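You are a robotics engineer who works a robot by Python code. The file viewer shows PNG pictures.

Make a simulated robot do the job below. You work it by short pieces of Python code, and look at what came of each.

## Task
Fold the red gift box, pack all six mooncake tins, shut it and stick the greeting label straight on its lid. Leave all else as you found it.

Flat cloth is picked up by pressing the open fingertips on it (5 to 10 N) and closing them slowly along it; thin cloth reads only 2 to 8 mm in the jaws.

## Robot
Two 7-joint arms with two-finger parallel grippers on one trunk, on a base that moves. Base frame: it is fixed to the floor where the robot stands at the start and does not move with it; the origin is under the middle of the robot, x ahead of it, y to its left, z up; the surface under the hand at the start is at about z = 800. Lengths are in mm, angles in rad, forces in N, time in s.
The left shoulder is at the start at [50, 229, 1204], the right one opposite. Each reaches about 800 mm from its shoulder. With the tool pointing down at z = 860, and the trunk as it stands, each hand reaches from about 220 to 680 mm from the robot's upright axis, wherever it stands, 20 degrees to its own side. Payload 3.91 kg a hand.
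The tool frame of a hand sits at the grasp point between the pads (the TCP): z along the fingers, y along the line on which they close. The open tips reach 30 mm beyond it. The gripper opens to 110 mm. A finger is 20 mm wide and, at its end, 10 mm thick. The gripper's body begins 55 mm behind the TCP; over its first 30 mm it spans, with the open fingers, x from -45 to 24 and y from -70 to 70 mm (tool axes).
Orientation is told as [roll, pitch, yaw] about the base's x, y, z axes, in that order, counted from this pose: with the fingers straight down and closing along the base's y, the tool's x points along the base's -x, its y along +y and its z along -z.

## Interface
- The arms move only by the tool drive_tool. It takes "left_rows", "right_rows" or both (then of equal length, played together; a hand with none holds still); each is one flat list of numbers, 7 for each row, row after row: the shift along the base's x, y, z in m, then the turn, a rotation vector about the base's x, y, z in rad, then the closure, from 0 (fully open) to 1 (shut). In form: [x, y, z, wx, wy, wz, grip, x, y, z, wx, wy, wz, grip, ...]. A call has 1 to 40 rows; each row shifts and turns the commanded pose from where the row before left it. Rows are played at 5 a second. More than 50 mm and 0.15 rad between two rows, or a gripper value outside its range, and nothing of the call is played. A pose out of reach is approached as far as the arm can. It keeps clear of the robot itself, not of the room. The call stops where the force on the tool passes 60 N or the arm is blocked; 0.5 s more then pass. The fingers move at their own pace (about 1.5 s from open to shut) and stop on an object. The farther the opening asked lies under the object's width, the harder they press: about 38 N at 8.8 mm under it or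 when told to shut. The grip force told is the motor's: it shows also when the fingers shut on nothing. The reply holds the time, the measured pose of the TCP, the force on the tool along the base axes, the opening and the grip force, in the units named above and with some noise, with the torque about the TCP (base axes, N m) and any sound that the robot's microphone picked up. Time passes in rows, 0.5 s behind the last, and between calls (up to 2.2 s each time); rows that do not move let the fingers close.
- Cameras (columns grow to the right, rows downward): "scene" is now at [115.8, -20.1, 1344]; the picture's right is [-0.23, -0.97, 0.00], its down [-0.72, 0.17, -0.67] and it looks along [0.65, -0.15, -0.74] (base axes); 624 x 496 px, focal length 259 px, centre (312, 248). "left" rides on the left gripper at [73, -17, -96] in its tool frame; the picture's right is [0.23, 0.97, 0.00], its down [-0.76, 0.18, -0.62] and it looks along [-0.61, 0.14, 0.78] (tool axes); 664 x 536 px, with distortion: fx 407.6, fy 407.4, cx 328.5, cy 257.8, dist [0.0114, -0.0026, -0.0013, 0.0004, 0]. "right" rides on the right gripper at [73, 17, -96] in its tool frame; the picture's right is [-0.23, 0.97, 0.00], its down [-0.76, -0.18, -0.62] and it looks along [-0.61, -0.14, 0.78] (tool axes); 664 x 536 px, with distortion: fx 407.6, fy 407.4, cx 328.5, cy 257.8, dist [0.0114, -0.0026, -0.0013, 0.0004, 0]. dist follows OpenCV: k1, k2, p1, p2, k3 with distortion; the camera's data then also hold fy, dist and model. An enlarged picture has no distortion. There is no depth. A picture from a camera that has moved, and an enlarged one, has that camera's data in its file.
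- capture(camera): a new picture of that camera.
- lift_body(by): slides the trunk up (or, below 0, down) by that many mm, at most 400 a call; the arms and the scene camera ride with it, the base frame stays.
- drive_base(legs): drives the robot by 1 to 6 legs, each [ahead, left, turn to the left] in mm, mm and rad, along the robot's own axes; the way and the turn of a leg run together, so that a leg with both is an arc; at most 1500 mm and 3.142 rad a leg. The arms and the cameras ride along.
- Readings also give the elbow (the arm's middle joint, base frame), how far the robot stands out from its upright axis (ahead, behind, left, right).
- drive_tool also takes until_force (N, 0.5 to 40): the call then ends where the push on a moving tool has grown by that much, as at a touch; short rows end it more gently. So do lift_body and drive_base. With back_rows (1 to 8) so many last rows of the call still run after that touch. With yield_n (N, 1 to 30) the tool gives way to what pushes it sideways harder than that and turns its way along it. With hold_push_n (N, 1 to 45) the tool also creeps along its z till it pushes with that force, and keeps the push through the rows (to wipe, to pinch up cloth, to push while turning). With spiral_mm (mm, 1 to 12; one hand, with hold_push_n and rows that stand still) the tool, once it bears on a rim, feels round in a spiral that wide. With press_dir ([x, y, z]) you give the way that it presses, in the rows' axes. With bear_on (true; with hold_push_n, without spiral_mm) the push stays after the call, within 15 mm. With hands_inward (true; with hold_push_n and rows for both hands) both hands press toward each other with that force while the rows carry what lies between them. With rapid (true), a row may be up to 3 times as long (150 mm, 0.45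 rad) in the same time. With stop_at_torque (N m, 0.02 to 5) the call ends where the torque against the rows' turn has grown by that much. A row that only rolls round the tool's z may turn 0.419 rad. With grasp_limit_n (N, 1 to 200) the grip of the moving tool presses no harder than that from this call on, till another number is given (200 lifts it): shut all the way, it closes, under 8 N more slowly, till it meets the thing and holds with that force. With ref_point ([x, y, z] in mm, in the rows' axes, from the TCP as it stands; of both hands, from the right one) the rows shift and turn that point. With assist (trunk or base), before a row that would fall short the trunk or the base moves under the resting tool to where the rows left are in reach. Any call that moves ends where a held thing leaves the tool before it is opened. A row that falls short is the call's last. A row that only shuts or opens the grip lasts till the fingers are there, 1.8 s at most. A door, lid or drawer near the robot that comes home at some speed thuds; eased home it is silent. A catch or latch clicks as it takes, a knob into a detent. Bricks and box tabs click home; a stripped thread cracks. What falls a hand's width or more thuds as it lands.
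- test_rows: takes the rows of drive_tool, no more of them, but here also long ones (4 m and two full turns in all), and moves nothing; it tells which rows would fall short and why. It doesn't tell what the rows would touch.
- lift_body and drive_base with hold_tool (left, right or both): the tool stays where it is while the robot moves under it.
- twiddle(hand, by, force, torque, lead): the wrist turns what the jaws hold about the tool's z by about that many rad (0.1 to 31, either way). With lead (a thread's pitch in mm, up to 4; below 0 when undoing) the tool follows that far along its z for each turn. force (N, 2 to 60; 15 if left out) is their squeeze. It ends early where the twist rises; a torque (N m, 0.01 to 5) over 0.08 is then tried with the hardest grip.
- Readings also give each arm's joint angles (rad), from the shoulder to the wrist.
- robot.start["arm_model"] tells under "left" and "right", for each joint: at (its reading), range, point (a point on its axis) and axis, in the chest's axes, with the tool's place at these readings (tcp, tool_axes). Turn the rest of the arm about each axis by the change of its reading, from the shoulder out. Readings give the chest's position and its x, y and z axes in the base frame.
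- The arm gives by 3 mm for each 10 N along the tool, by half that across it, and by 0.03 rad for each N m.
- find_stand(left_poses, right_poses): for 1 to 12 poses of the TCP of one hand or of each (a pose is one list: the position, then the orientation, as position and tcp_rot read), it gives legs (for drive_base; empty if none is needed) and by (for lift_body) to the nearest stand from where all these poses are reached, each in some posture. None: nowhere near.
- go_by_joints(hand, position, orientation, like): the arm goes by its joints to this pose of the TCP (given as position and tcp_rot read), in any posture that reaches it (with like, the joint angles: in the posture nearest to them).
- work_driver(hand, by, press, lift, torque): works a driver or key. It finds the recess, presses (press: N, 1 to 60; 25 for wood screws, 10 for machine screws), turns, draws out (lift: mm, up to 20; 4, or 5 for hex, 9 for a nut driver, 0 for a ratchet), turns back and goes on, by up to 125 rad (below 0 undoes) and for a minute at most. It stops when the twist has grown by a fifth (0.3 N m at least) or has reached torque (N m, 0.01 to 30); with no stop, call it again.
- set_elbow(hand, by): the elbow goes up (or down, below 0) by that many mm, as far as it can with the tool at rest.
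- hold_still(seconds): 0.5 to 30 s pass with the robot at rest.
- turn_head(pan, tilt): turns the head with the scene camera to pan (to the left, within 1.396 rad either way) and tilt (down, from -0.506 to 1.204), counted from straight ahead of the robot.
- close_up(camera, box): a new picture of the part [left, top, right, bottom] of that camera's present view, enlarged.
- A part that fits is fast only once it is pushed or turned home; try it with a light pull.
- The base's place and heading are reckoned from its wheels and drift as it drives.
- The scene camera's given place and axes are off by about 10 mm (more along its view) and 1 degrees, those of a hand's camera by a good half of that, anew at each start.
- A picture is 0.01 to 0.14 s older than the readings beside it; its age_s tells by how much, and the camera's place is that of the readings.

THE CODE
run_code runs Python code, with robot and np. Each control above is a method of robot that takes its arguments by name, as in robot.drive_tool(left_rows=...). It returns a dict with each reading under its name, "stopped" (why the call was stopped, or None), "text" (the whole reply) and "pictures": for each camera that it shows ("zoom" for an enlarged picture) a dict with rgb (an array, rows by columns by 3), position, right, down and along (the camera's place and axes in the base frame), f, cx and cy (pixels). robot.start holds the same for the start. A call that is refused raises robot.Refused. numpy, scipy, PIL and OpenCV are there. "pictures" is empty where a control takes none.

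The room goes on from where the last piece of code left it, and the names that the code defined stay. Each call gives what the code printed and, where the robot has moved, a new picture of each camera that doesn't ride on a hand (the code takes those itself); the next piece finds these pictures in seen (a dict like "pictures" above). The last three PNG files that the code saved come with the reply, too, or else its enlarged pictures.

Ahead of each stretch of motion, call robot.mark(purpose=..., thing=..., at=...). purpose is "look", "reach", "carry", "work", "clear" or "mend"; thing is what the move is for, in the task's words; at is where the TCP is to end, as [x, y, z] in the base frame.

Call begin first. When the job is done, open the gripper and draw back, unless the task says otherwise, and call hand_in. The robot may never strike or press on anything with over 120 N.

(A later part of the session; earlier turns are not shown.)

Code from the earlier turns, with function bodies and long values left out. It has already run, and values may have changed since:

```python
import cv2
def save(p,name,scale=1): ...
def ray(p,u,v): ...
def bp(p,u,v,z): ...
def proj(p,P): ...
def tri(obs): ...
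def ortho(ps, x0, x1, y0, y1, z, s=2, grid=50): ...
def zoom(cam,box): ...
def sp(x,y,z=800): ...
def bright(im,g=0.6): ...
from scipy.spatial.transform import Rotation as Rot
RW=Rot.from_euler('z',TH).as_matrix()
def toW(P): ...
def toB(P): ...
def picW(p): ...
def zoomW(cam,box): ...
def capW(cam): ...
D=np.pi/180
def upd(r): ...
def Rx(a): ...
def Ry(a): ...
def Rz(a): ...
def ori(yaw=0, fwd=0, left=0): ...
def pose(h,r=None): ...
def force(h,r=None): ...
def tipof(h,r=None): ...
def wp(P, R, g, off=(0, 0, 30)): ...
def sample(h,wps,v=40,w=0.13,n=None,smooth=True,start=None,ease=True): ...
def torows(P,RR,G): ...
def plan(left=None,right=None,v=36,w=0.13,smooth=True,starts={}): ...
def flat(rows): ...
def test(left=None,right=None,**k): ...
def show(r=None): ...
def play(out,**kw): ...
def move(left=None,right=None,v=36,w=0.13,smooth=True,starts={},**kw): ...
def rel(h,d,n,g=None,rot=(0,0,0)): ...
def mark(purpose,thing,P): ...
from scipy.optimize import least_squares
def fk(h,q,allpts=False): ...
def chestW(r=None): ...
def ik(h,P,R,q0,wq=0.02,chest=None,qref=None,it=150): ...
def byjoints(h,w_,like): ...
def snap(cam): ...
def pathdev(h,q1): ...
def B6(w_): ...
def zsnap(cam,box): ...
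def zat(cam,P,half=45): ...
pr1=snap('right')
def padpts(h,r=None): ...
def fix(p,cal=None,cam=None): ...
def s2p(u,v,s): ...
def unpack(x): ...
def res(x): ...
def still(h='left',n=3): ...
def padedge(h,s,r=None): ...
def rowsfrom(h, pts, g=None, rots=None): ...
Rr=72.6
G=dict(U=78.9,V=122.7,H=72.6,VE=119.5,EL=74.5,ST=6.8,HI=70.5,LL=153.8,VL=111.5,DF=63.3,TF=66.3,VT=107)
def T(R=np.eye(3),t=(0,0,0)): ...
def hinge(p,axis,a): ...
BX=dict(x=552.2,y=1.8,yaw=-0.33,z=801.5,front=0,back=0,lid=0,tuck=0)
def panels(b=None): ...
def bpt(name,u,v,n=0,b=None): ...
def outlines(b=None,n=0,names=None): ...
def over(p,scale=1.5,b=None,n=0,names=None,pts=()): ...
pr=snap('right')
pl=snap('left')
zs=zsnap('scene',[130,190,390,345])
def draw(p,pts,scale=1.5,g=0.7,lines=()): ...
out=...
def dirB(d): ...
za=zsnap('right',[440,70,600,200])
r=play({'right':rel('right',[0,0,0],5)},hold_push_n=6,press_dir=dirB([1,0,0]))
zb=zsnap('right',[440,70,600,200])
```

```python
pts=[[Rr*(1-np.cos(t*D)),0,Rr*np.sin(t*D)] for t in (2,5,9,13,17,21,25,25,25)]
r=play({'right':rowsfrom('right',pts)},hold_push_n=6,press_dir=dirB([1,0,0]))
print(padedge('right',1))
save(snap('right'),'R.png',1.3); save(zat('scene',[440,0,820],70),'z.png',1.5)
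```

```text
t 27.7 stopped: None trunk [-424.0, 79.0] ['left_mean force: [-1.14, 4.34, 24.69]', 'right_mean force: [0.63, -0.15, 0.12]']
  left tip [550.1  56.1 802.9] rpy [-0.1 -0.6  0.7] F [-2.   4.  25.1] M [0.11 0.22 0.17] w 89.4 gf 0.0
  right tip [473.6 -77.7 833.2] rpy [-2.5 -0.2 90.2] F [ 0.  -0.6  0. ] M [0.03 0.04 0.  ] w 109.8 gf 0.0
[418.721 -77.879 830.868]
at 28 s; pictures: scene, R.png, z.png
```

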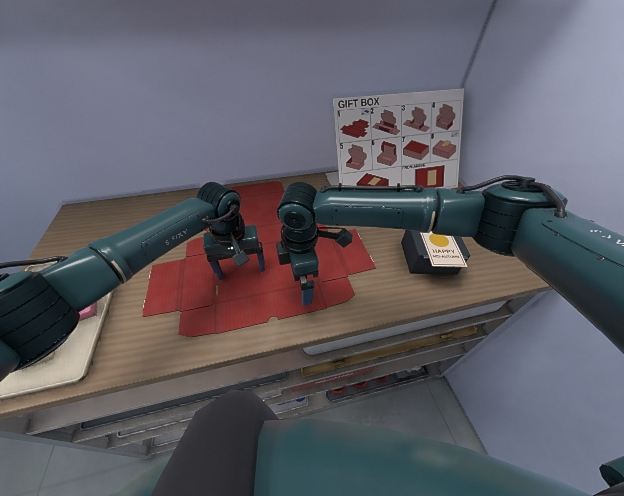

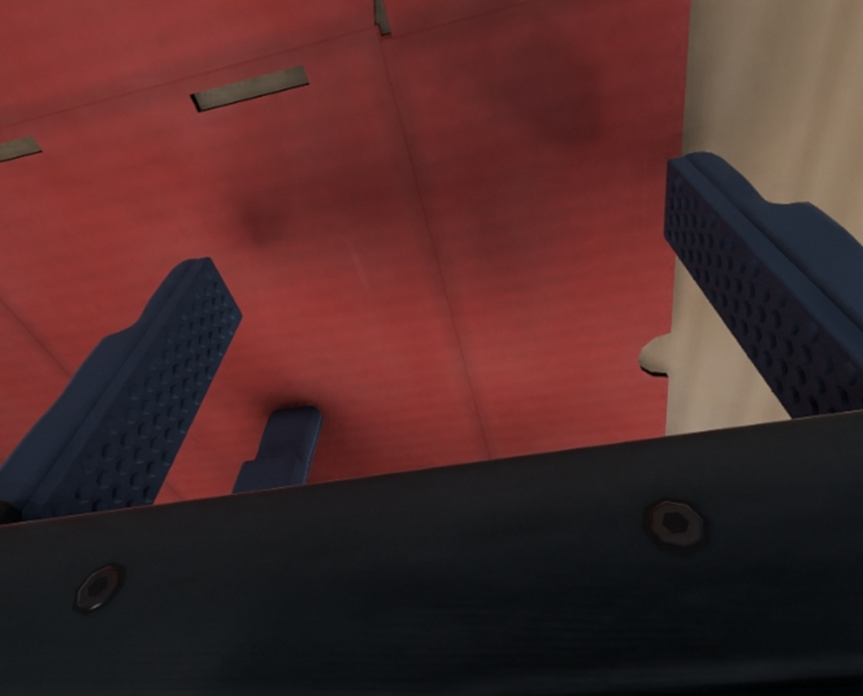

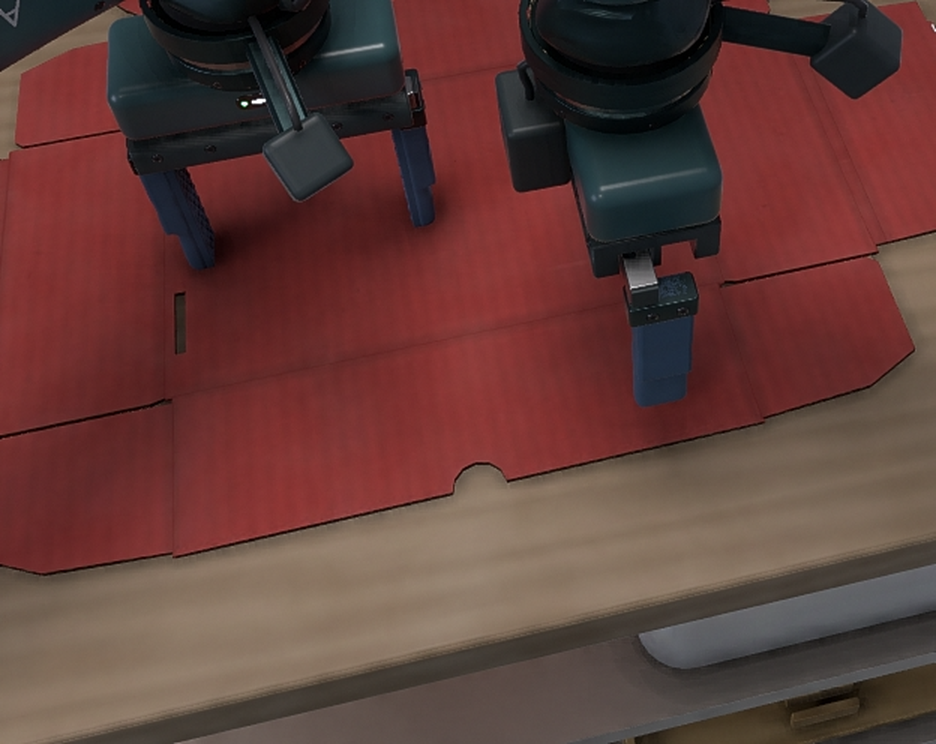

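```python
zs=zat('scene',[440,-90,803],45); pr=snap('right'); pl=snap('left')
a=ortho(fix(zs),385,545,-215,25,803,s=4,grid=20); b=ortho(fix(pr),385,545,-215,25,803,s=4,grid=20)
save(np.vstack([a,b]),'a.png')
print(r['text'])
```

```text
time_s: 27.7
left_position: [691.7, 114.3, 832.9]
left_tcp_rot: [-0.001, -0.01, -0.311]
left_wrist_force: [-0.6, 4.4, 25.1]
left_mean force: [-1.14, 4.34, 24.69]
left_still pressing with: 26
left_moment: [0.17, 0.17, 0.17]
left_grip_width: 89.4
left_gripper_force: 0.0
left_joint angles: [1.107, 0.145, -1.328, 0.963, -2.049, 1.436, -2.337]
left_elbow: [546.0, 371.0, 1068.6]
right_position: [575.6, 12.0, 863.2]
right_tcp_rot: [-0.043, -0.003, 1.25]
right_wrist_force: [-0.2, -0.6, 0.0]
right_mean force: [0.63, -0.15, 0.12]
right_moment: [0.04, 0.03, 0.0]
right_grip_width: 109.8
right_gripper_force: 0.0
right_joint angles: [1.192, 0.424, -1.531, 1.538, 1.19, -1.424, -0.44]
right_elbow: [350.1, -188.5, 1098.5]
right joints allow a turn about the tool's z of: [4.189, -2.618]
trunk travel left (down, up): [-424.0, 79.0]
robot x, y, heading: [155.6, 237.1, -0.331]
stands out: [597.0, 295.0, 325.0, 399.0]
chest position: [150.6, 236.6, 1203.9]
chest axes: [[0.948, -0.3182, 0.0024], [0.3182, 0.948, -0.0001], [-0.0023, 0.0009, 1.0]]
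head pan, tilt: [-0.227, 0.84]
at 28 s; pictures: a.png
```

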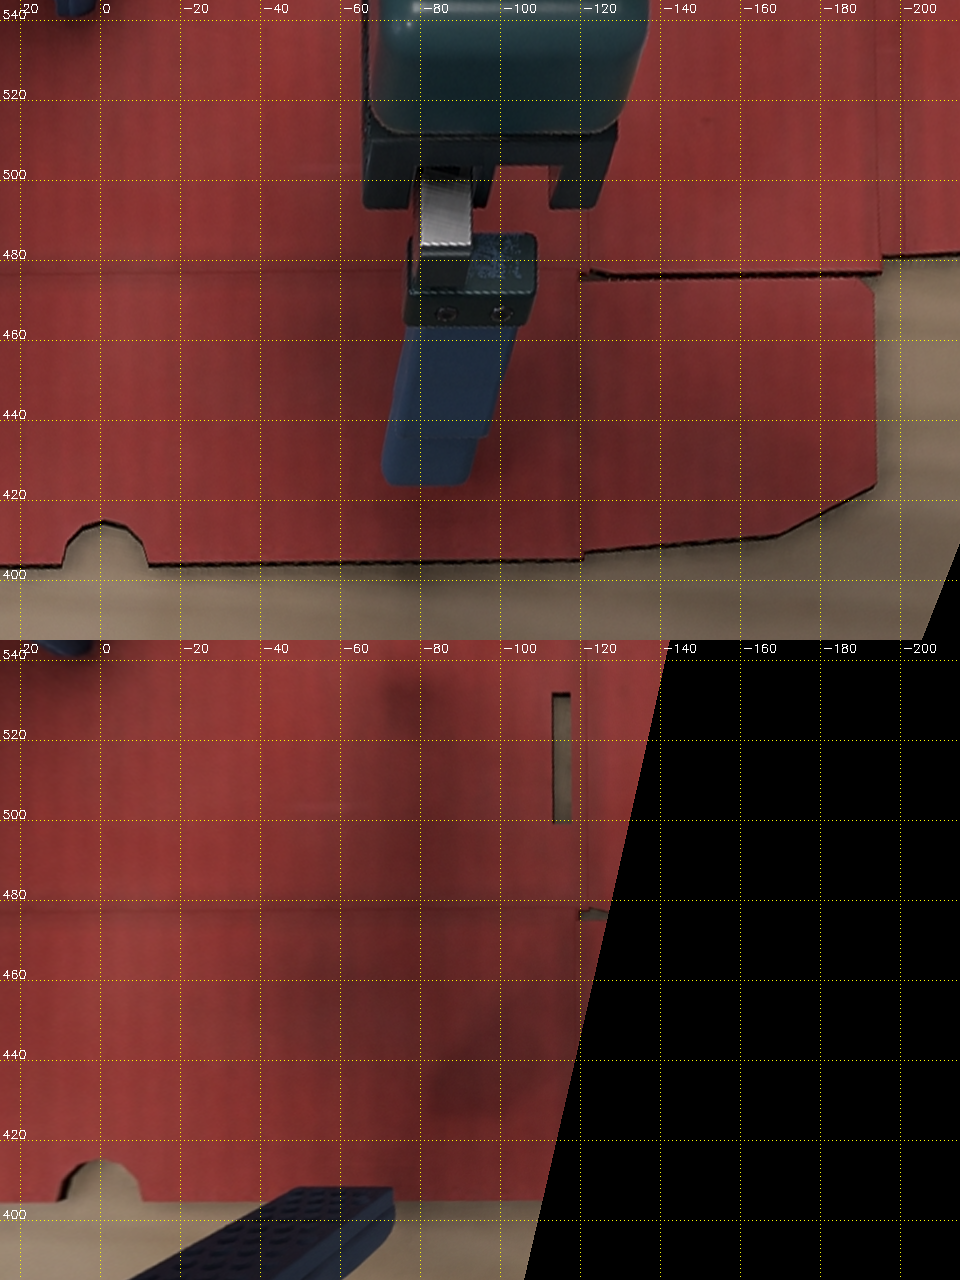

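```python
zs=zsnap('scene',[190,290,400,390])
save(np.vstack([ortho(fix(zs),300,430,-215,215,800,s=3,grid=20),ortho(fix(pr1),300,430,-215,215,800,s=3,grid=20)]),'a.png')
for tilt in (25,35,45):
    print(tilt); test(right=[wp([325,-78,830],ori(90,fwd=tilt),110,off=(0,55,30)),wp([318,-78,790],ori(90,fwd=tilt),110,off=(0,55,30))])
```

```text
25
5 rows: every row is in reach
35
6 rows: every row is in reach
45
7 rows: every row is in reach
at 28 s; pictures: scene, a.png
```

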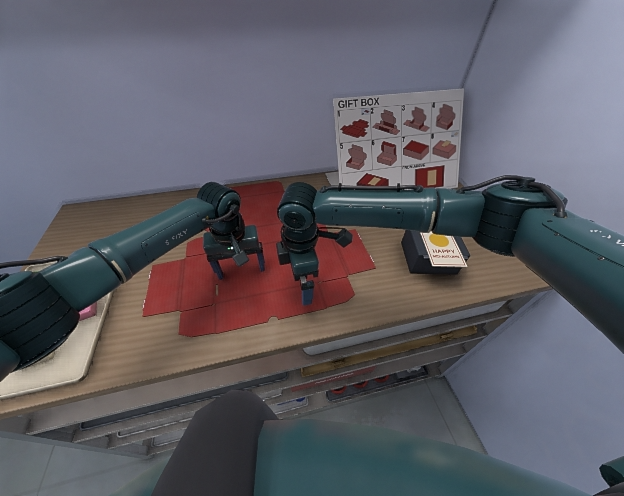

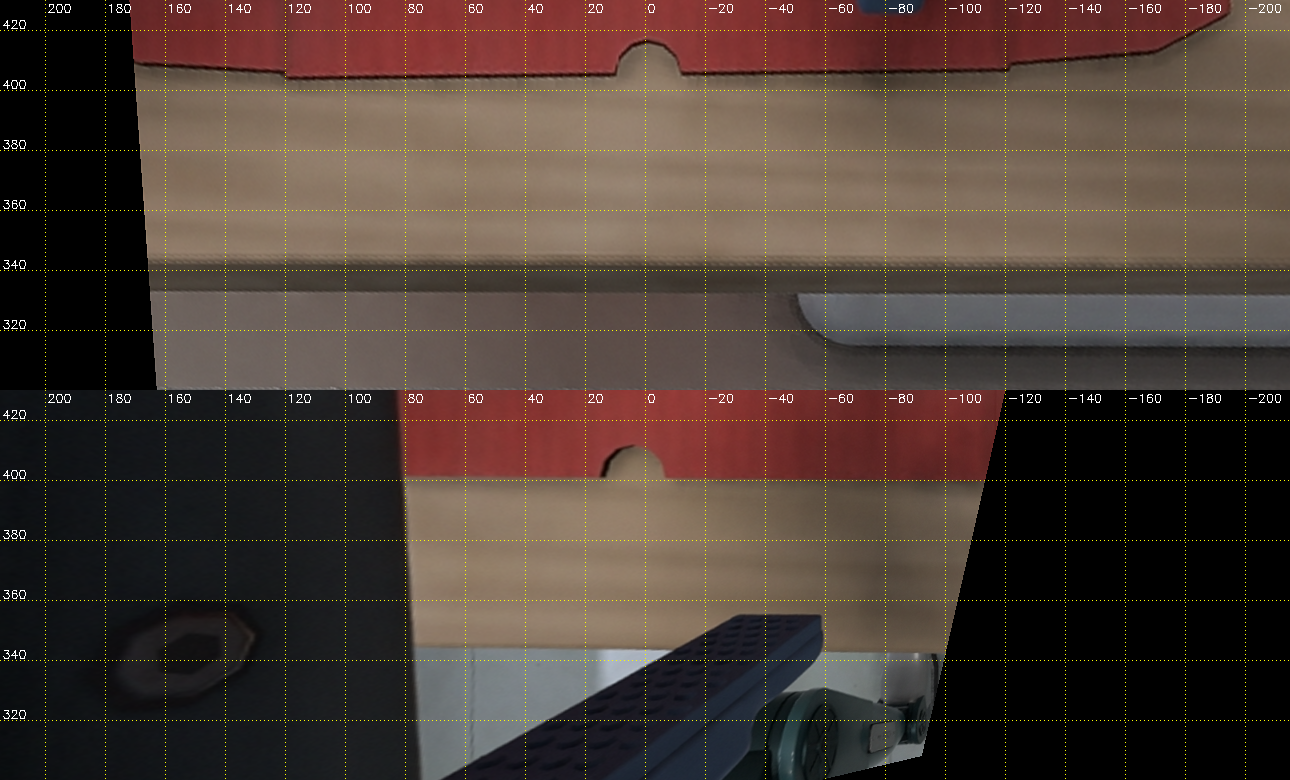

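```python
mark('carry','red gift box: slide the front wall over the table edge',pose('left')[0]+[-85,0,0])
out=plan(right=[wp([298,-78,828],ori(90,fwd=40),110,off=(0,55,30))],v=12)
n=len(out['right']); out['left']=rel('left',[-87,0,2.0],n)
r=play(out)
BX.update(x=471,y=0.5,yaw=0.4)
pr=snap('right'); pl=snap('left'); zs=zsnap('scene',[110,210,390,385])
save(np.hstack([over(pl,1.4,n=1.3),over(pr,1.4,n=1.3)]),'a.png'); save(over(zs,2.2,n=1.3),'b.png')
```

```text
t 31.4 stopped: None trunk [-424.0, 79.0] []
  left tip [470.6  55.4 801.9] rpy [ 0.  -1.3  0.3] F [ 8.4  0.3 17.8] M [ 0.16 -0.05 -0.04] w 89.3 gf 0.1
  right tip [338.9 -78.4 864.3] rpy [-40.4   0.1  89.5] F [-0.5  0.5  0. ] M [ 0.02  0.01 -0.01] w 109.8 gf 0.0
at 31 s; pictures: scene, a.png, b.png
```

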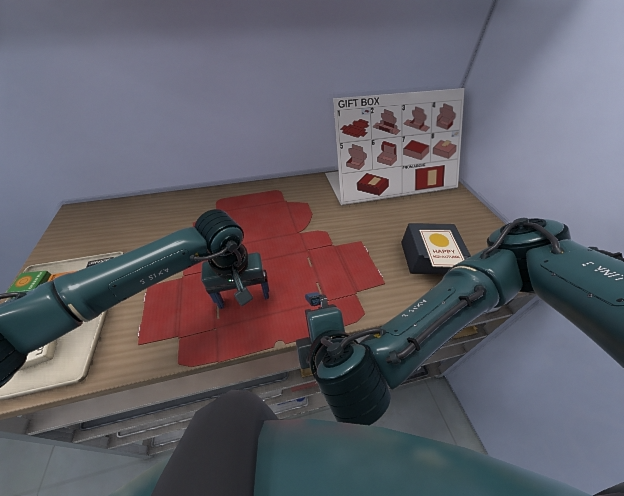

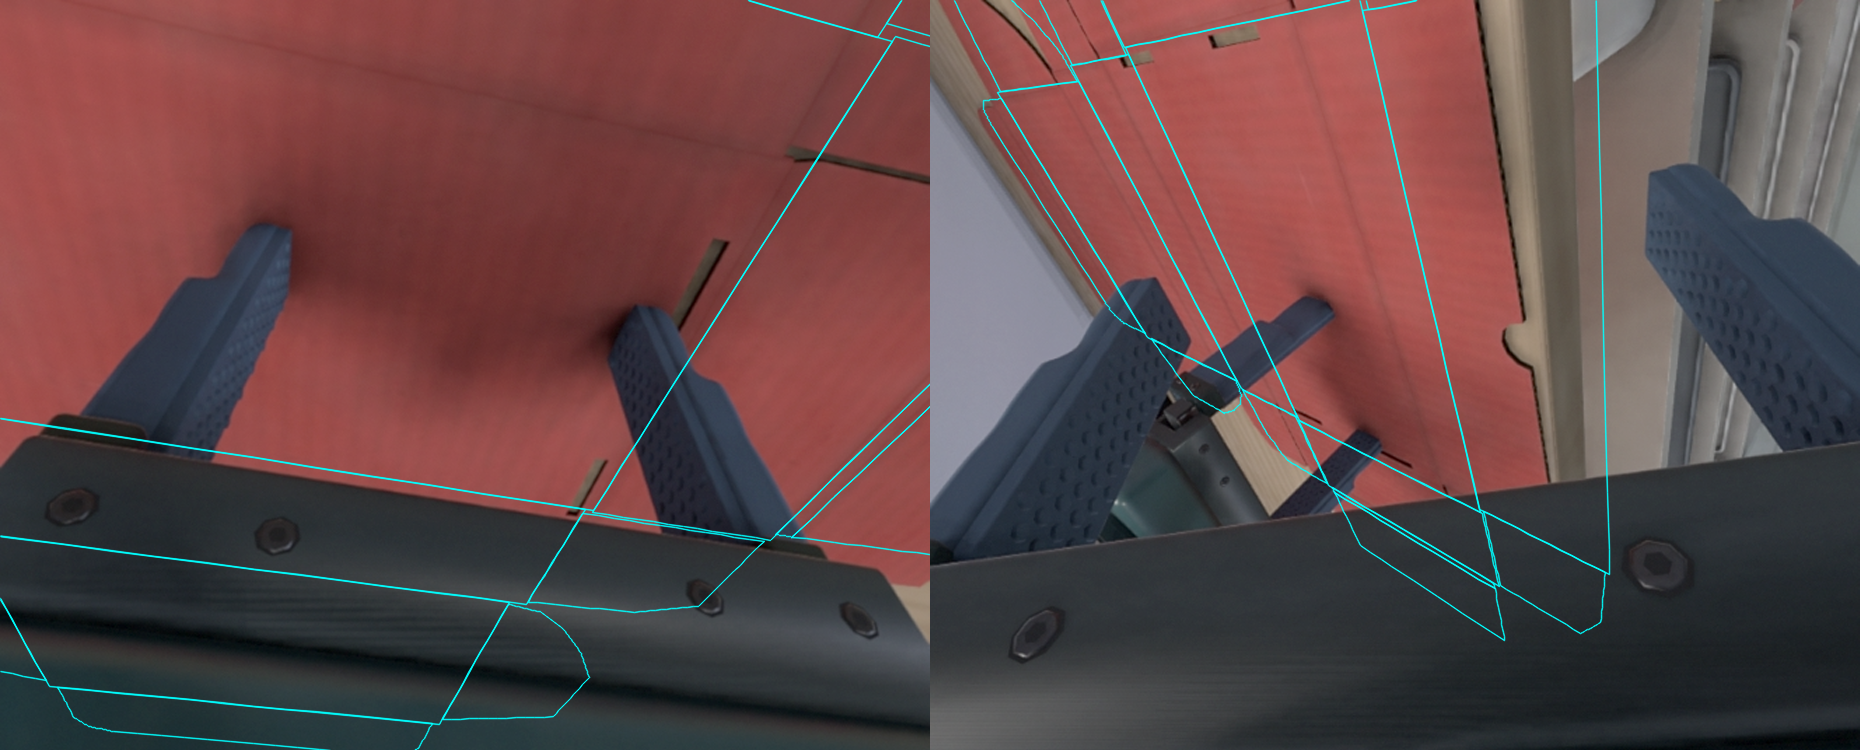

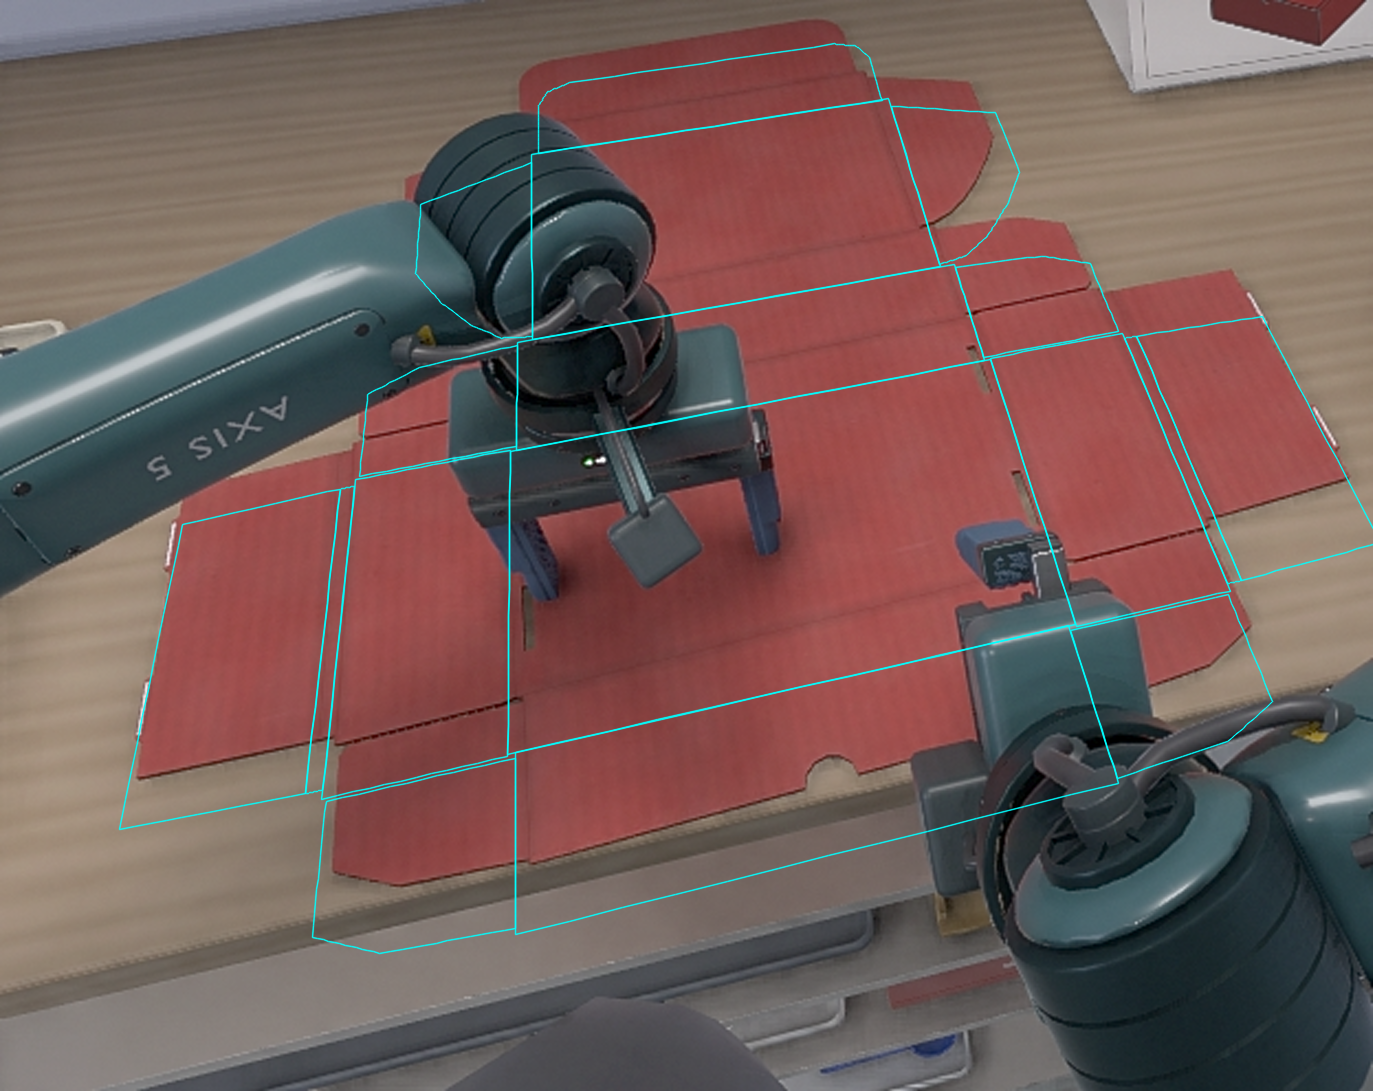

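```python
def fitbox(obs,names,prior={},verbose=True,apply=True):
    # obs: (pic, scale, panel,u,v,n, px,py)
    def rs(x):
        b=dict(BX); b.update(zip(names,x)); P=panels(b); out=[]
        for p,s,k,u,v,n,px,py in obs:
            X=(P[k][0]@np.array([u,v,n,1.]))[:3]; q=fix(p); mmpp=((X-q['position'])@q['along'])/q['f']
            out+=list((proj(q,X)-s2p(px,py,s))*mmpp)
        for k,(m,sg) in prior.items(): out.append((b[k]-m)/sg)
        return np.array(out)
    so=least_squares(rs,[BX[k] for k in names]); d=dict(zip(names,[round(float(x),2) for x in so.x]))
    if verbose: print(d,'resid mm',np.round(so.fun,1))
    if apply: BX.update(d)
    return d
fitbox([(zs,2.2,'iL',-73,273,1,138,777),(zs,2.2,'iR',-73,-273,1,1346,480),(zs,2.2,'iR',73,-273,1,1232,270),(zs,2.2,'front',-151.5,119.5,1,527,861),(pr,1.4,'front',-141,0,1,1505-930,341)],['x','y','yaw'])
print(bpt('front',-151.5,-85),bpt('front',-151.5,0))
r=upd(robot.hold_still(seconds=0.5)); show()
```

```text
{'x': 500.2, 'y': 0.9, 'yaw': 2.05} resid mm [-1.2 -0.4  1.8 -1.1  0.3 -0.5 -0.2  0.8 -0.6  0.8]
[351.838 -89.465 801.5  ] [348.797  -4.519 801.5  ]
t 31.9 stopped: None trunk [-424.0, 79.0] ['left_mean force: [7.08, -2.04, 18.3]', 'right_mean force: [-0.16, -0.1, 0.17]']
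  left tip [470.6  55.4 801.9] rpy [ 0.  -1.3  0.3] F [ 8.   0.3 18.3] M [ 0.12 -0.09 -0.03] w 89.3 gf 0.2
  right tip [338.9 -78.5 864.3] rpy [-40.4   0.2  89.5] F [ 0.6 -0.5  0.1] M [ 0.    0.   -0.01] w 109.8 gf 0.0
at 32 s; pictures: scene
```

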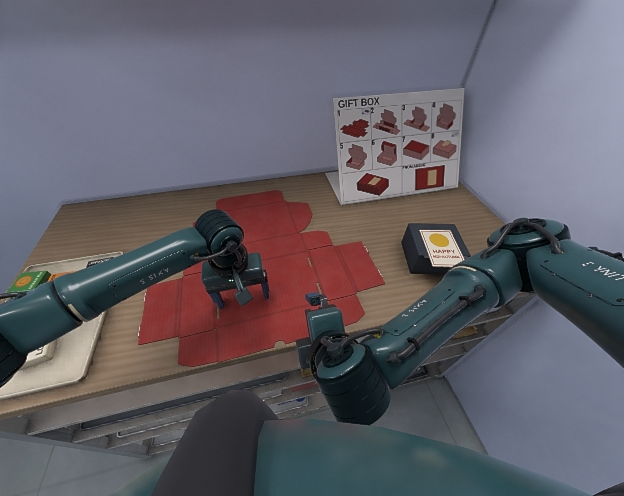

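```python
mark('mend','red gift box: new hold for sliding',[515,57,833])
pts=[[5,0,6],[8,0,11],[28,1,13],[48,2,10],[52,2,4],[52,2,-3]]
r=play({'left':rowsfrom('left',pts)})
mark('carry','red gift box: slide the front wall over the table edge',[460,57,833])
r=play({'left':rel('left',[-52,0,0],8,rot=(0,0,-2.0))})
pr=snap('right'); pl=snap('left'); zs=zsnap('scene',[110,210,390,385])
BX.update(x=468,yaw=1)
save(np.hstack([over(pl,1.4,n=1.3),over(pr,1.4,n=1.3)]),'a.png'); save(over(zs,2.2,n=1.3),'b.png')
```

```text
t 33.4 stopped: None trunk [-424.0, 79.0] []
  left tip [514.4  57.3 802.1] rpy [-0.1 -0.3  0.2] F [-6.8  4.6 27.5] M [0.22 0.31 0.05] w 89.3 gf 0.1
  right tip [339.6 -78.5 864. ] rpy [-40.5   0.   89.7] F [ 0.8 -0.8  0.8] M [ 0.02  0.02 -0.02] w 109.8 gf 0.1
t 35.4 stopped: None trunk [-424.0, 79.0] []
  left tip [472.4  58.7 802. ] rpy [-0.1 -1.6 -1.4] F [10.8  2.  25.7] M [ 0.15 -0.07  0.01] w 89.2 gf 0.1
  right tip [339.5 -78.8 864.1] rpy [-40.4   0.2  89.6] F [ 0.1  0.3 -0.8] M [-0.02 -0.01  0.03] w 109.8 gf 0.0
at 35 s; pictures: scene, a.png, b.png
```

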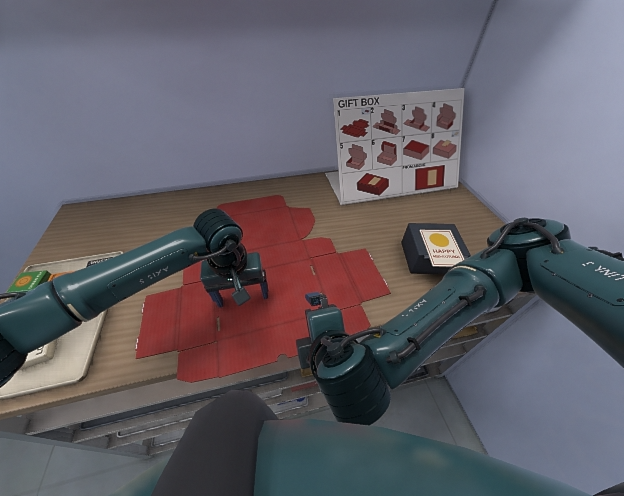

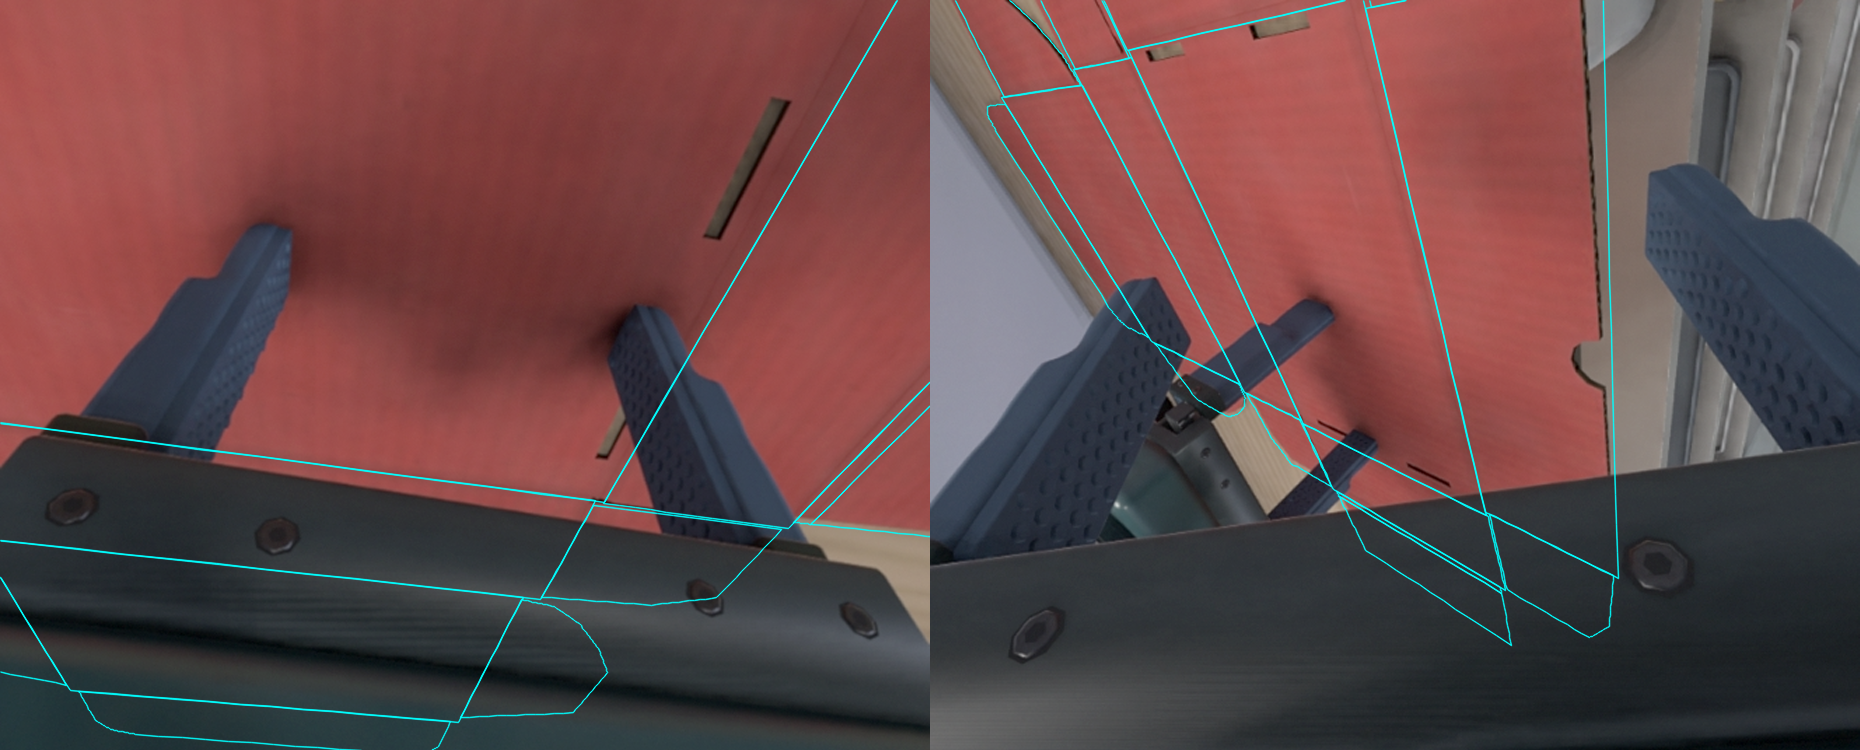

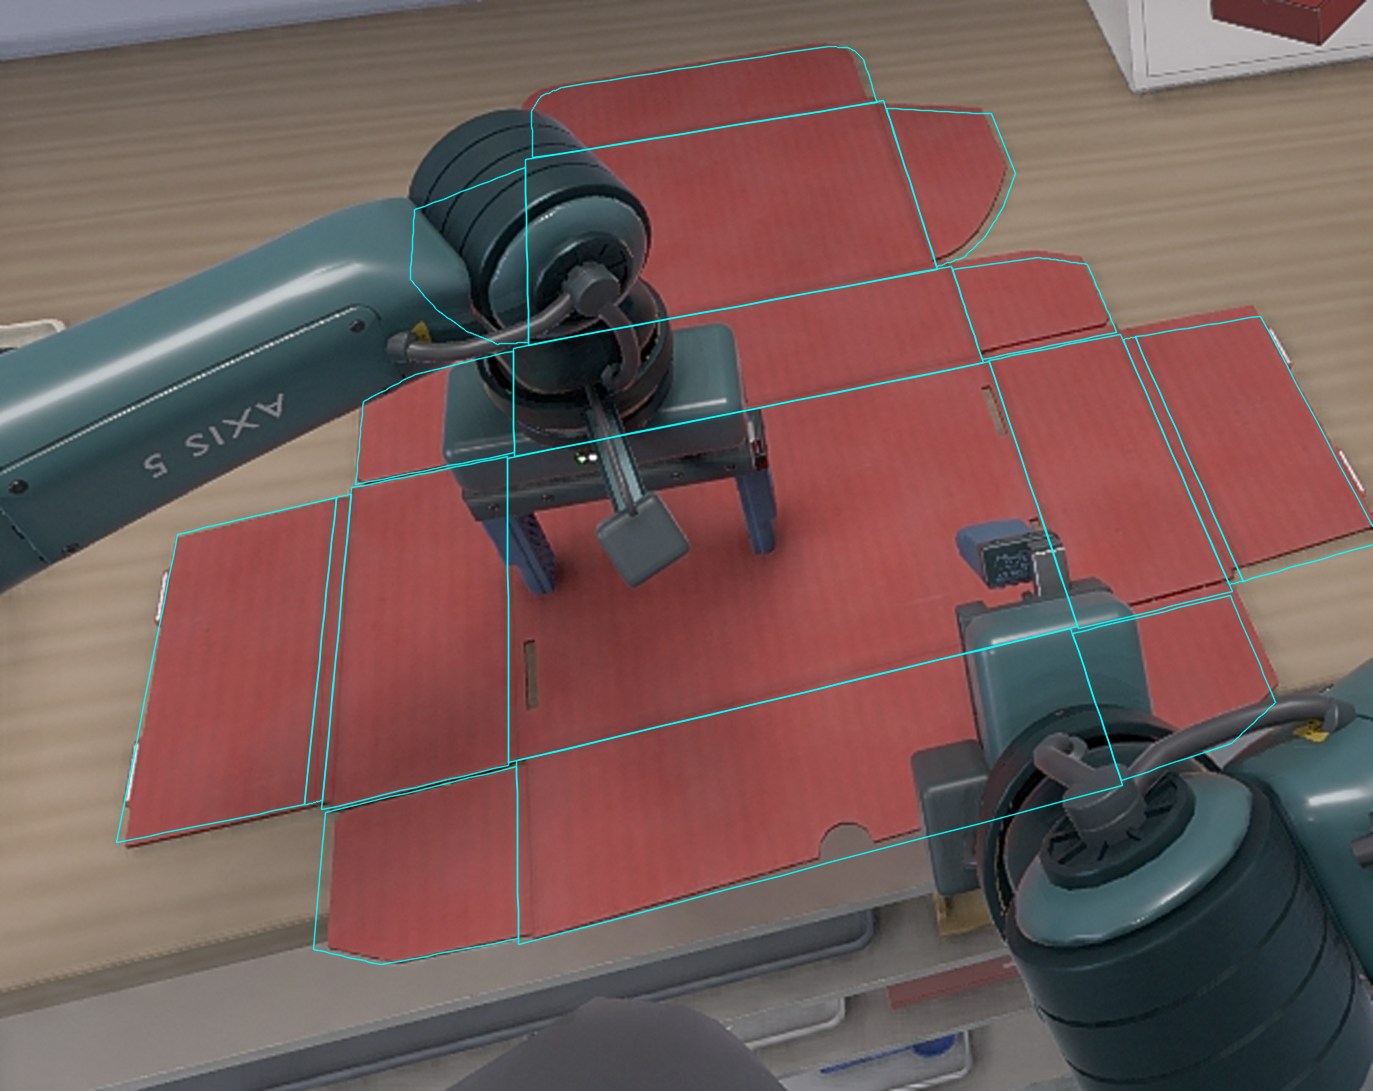

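```python
fitbox([(zs,2.2,'iL',-73,273,1,127,844),(zs,2.2,'iL',73,273,1,178,533),(zs,2.2,'iR',73,-273,1,1253,306),(zs,2.2,'front',-151.5,119.5,1,531,937),(pr,1.4,'front',-141,0,1,1572-930,358)],['x','y','yaw'])
def bw(u,v,z): return Rz(BX['yaw'])@np.array([u,v,0.])+np.array([BX['x'],BX['y'],z])
def bo(yaw=0,fwd=0,left=0): return Rz(BX['yaw'])@ori(yaw,fwd,left)
Rf=bo(90,fwd=40); v0=-82; OFF=(0,55,30)
def fw_tip(th):
    if th<=50: return bw(-78.9-72.6*np.cos(th*D)+17*0.643,v0,801+72.6*np.sin(th*D)-17*0.766)
    return bw(-78.9-55.6*np.cos(th*D),v0,801+55.6*np.sin(th*D))
print(fw_tip(0))
mark('work','red gift box: fold the front wall up',wp(fw_tip(35),Rf,110,OFF)[0])
w=[wp(fw_tip(0)+[-16,0,12],Rf,110,OFF),wp(fw_tip(0)+[-2,0,-2],Rf,110,OFF)]+[wp(fw_tip(t),Rf,110,OFF) for t in (5,15,25,35)]
out=plan(right=w,v=10); out['right']+=rel('right',[0,0,0],4)
r=play(out); print(padedge('right',1),fw_tip(35))
BX['front']=35
pr=snap('right'); zs=zsnap('scene',[110,210,390,385])
save(over(pr,1.4,n=0),'a.png'); save(over(zs,2.2,n=0),'b.png')
```

```text
{'x': 471.85, 'y': -0.94, 'yaw': 2.01} resid mm [-0.8 -0.6  0.3  1.2  0.9 -0.8 -0.1 -0.3 -0.   0.3]
[334.244 -87.82  787.978]
t 38.4 stopped: None trunk [-424.0, 79.0] ['left_mean force: [9.8, -2.34, 25.6]', 'right_mean force: [-3.33, 0.0, -3.3]']
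  left tip [472.2  58.7 801.8] rpy [ 0.1 -1.4 -1.4] F [ 9.3  1.6 24.9] M [ 0.07 -0.12  0.03] w 89.2 gf 0.1
  right tip [387.6 -85.6 864.4] rpy [-39.4   0.1  92. ] F [-2.9 -1.8 -2.7] M [-0.07  0.03  0.02] w 109.8 gf 0.1
[345.229 -87.118 829.563] [347.365 -87.359 829.62 ]
at 38 s; pictures: scene, a.png, b.png
```

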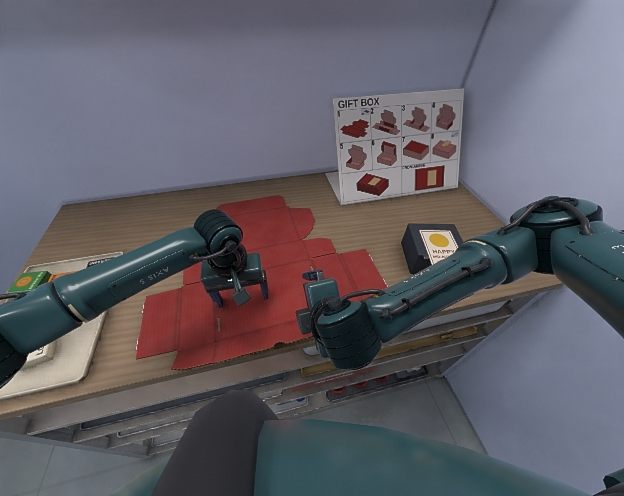

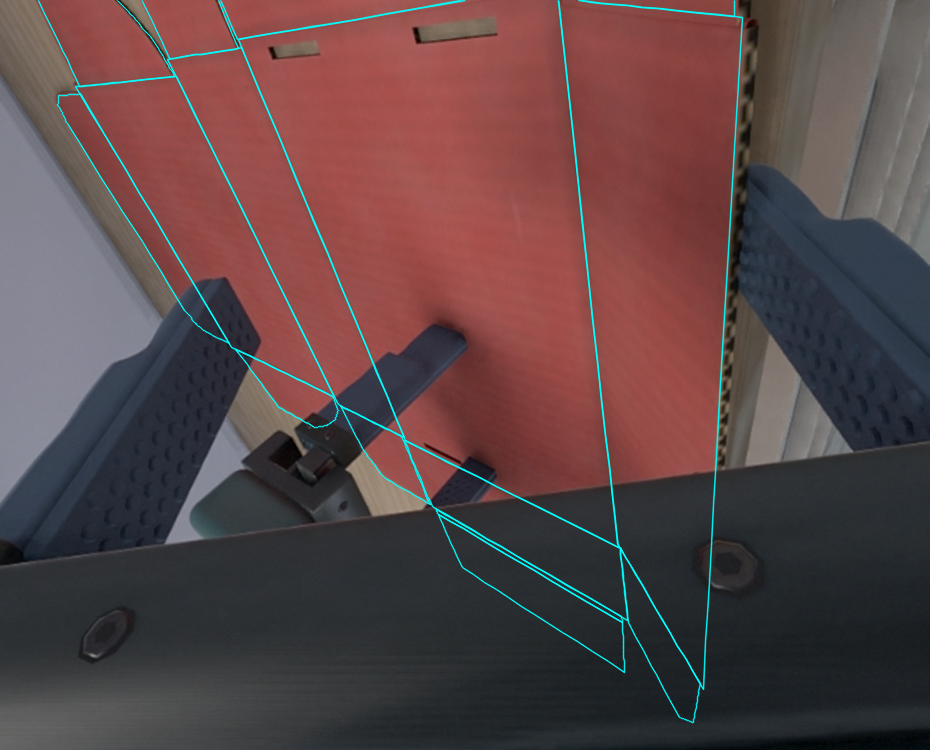

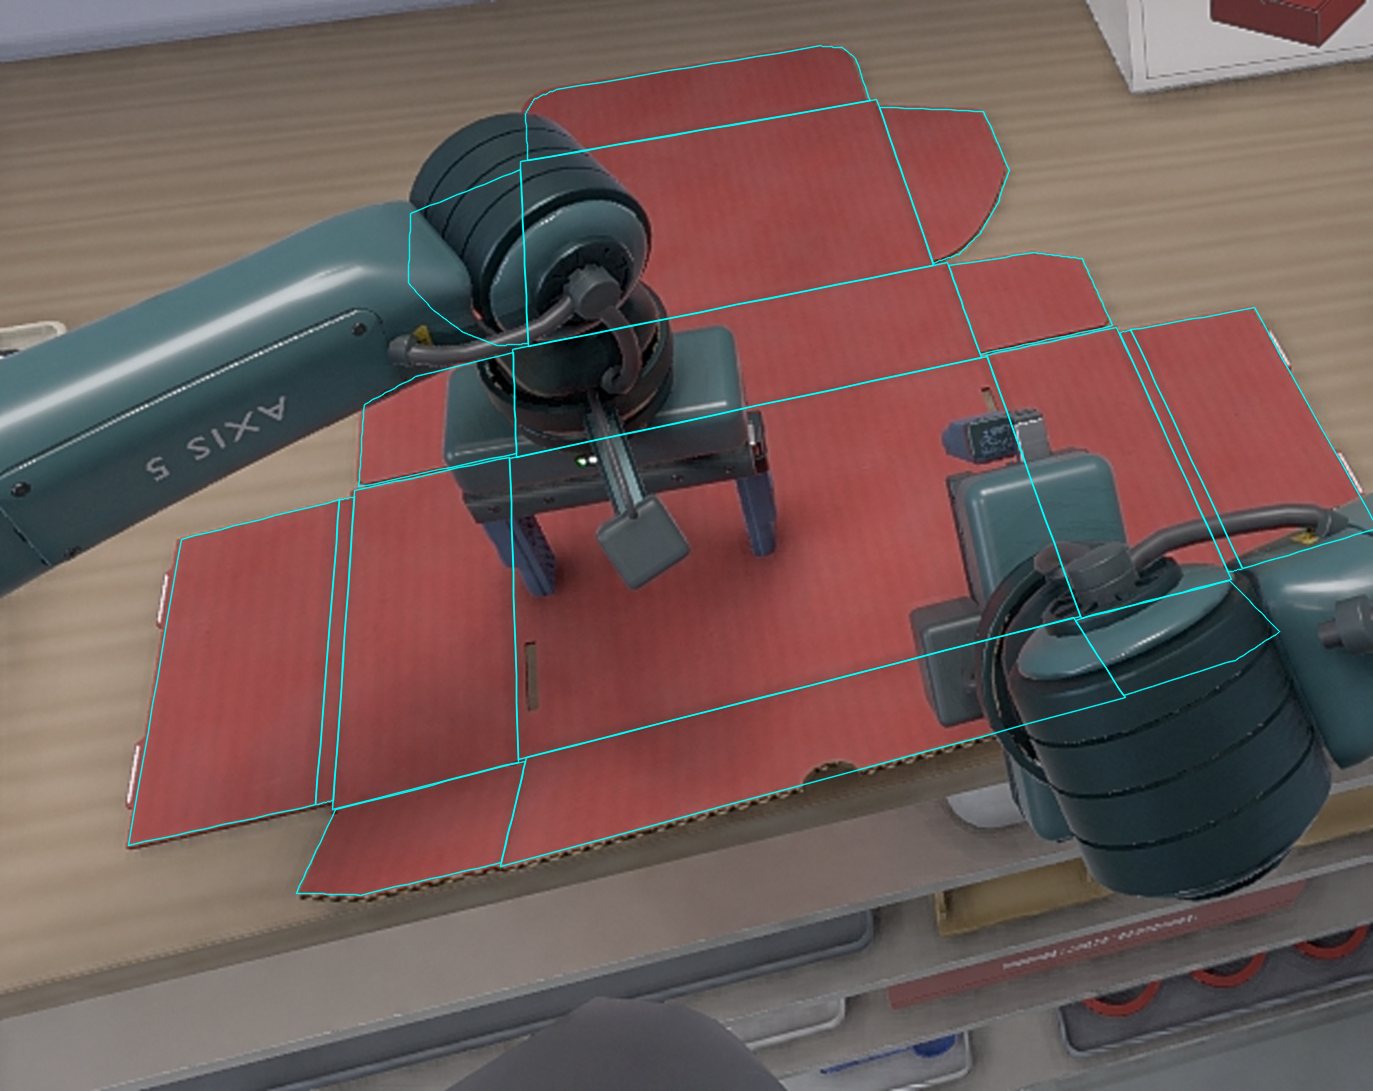

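```python
mark('work','red gift box: fold the front wall up',wp(fw_tip(118),Rf,110,OFF)[0])
out=plan(right=[wp(fw_tip(t),Rf,110,OFF) for t in (50,65,80,95,108,118)],v=11); out['right']+=rel('right',[0,0,0],3)
r=play(out); print(padedge('right',1),fw_tip(118))
BX['front']=118
pr=snap('right'); zs=zsnap('scene',[110,210,390,385]); pl=snap('left')
save(np.hstack([over(pl,1.4),over(pr,1.4)]),'a.png'); save(over(zs,2.2,n=0),'b.png')
```

```text
t 40.7 stopped: None trunk [-424.0, 79.0] ['left_mean force: [9.95, -2.52, 25.07]', 'right_mean force: [-4.11, 1.42, -0.66]']
  left tip [472.2  58.7 801.8] rpy [-0.  -1.5 -1.4] F [ 9.5  1.1 25.7] M [ 0.09 -0.09  0.05] w 89.2 gf 0.0
  right tip [463.9 -84.  887.8] rpy [-39.8  -0.2  92.3] F [-4.3 -0.1 -0.2] M [-0.02  0.29 -0.01] w 109.8 gf 0.1
[421.687 -85.629 852.724] [421.961 -84.741 850.092]
at 41 s; pictures: scene, a.png, b.png
```

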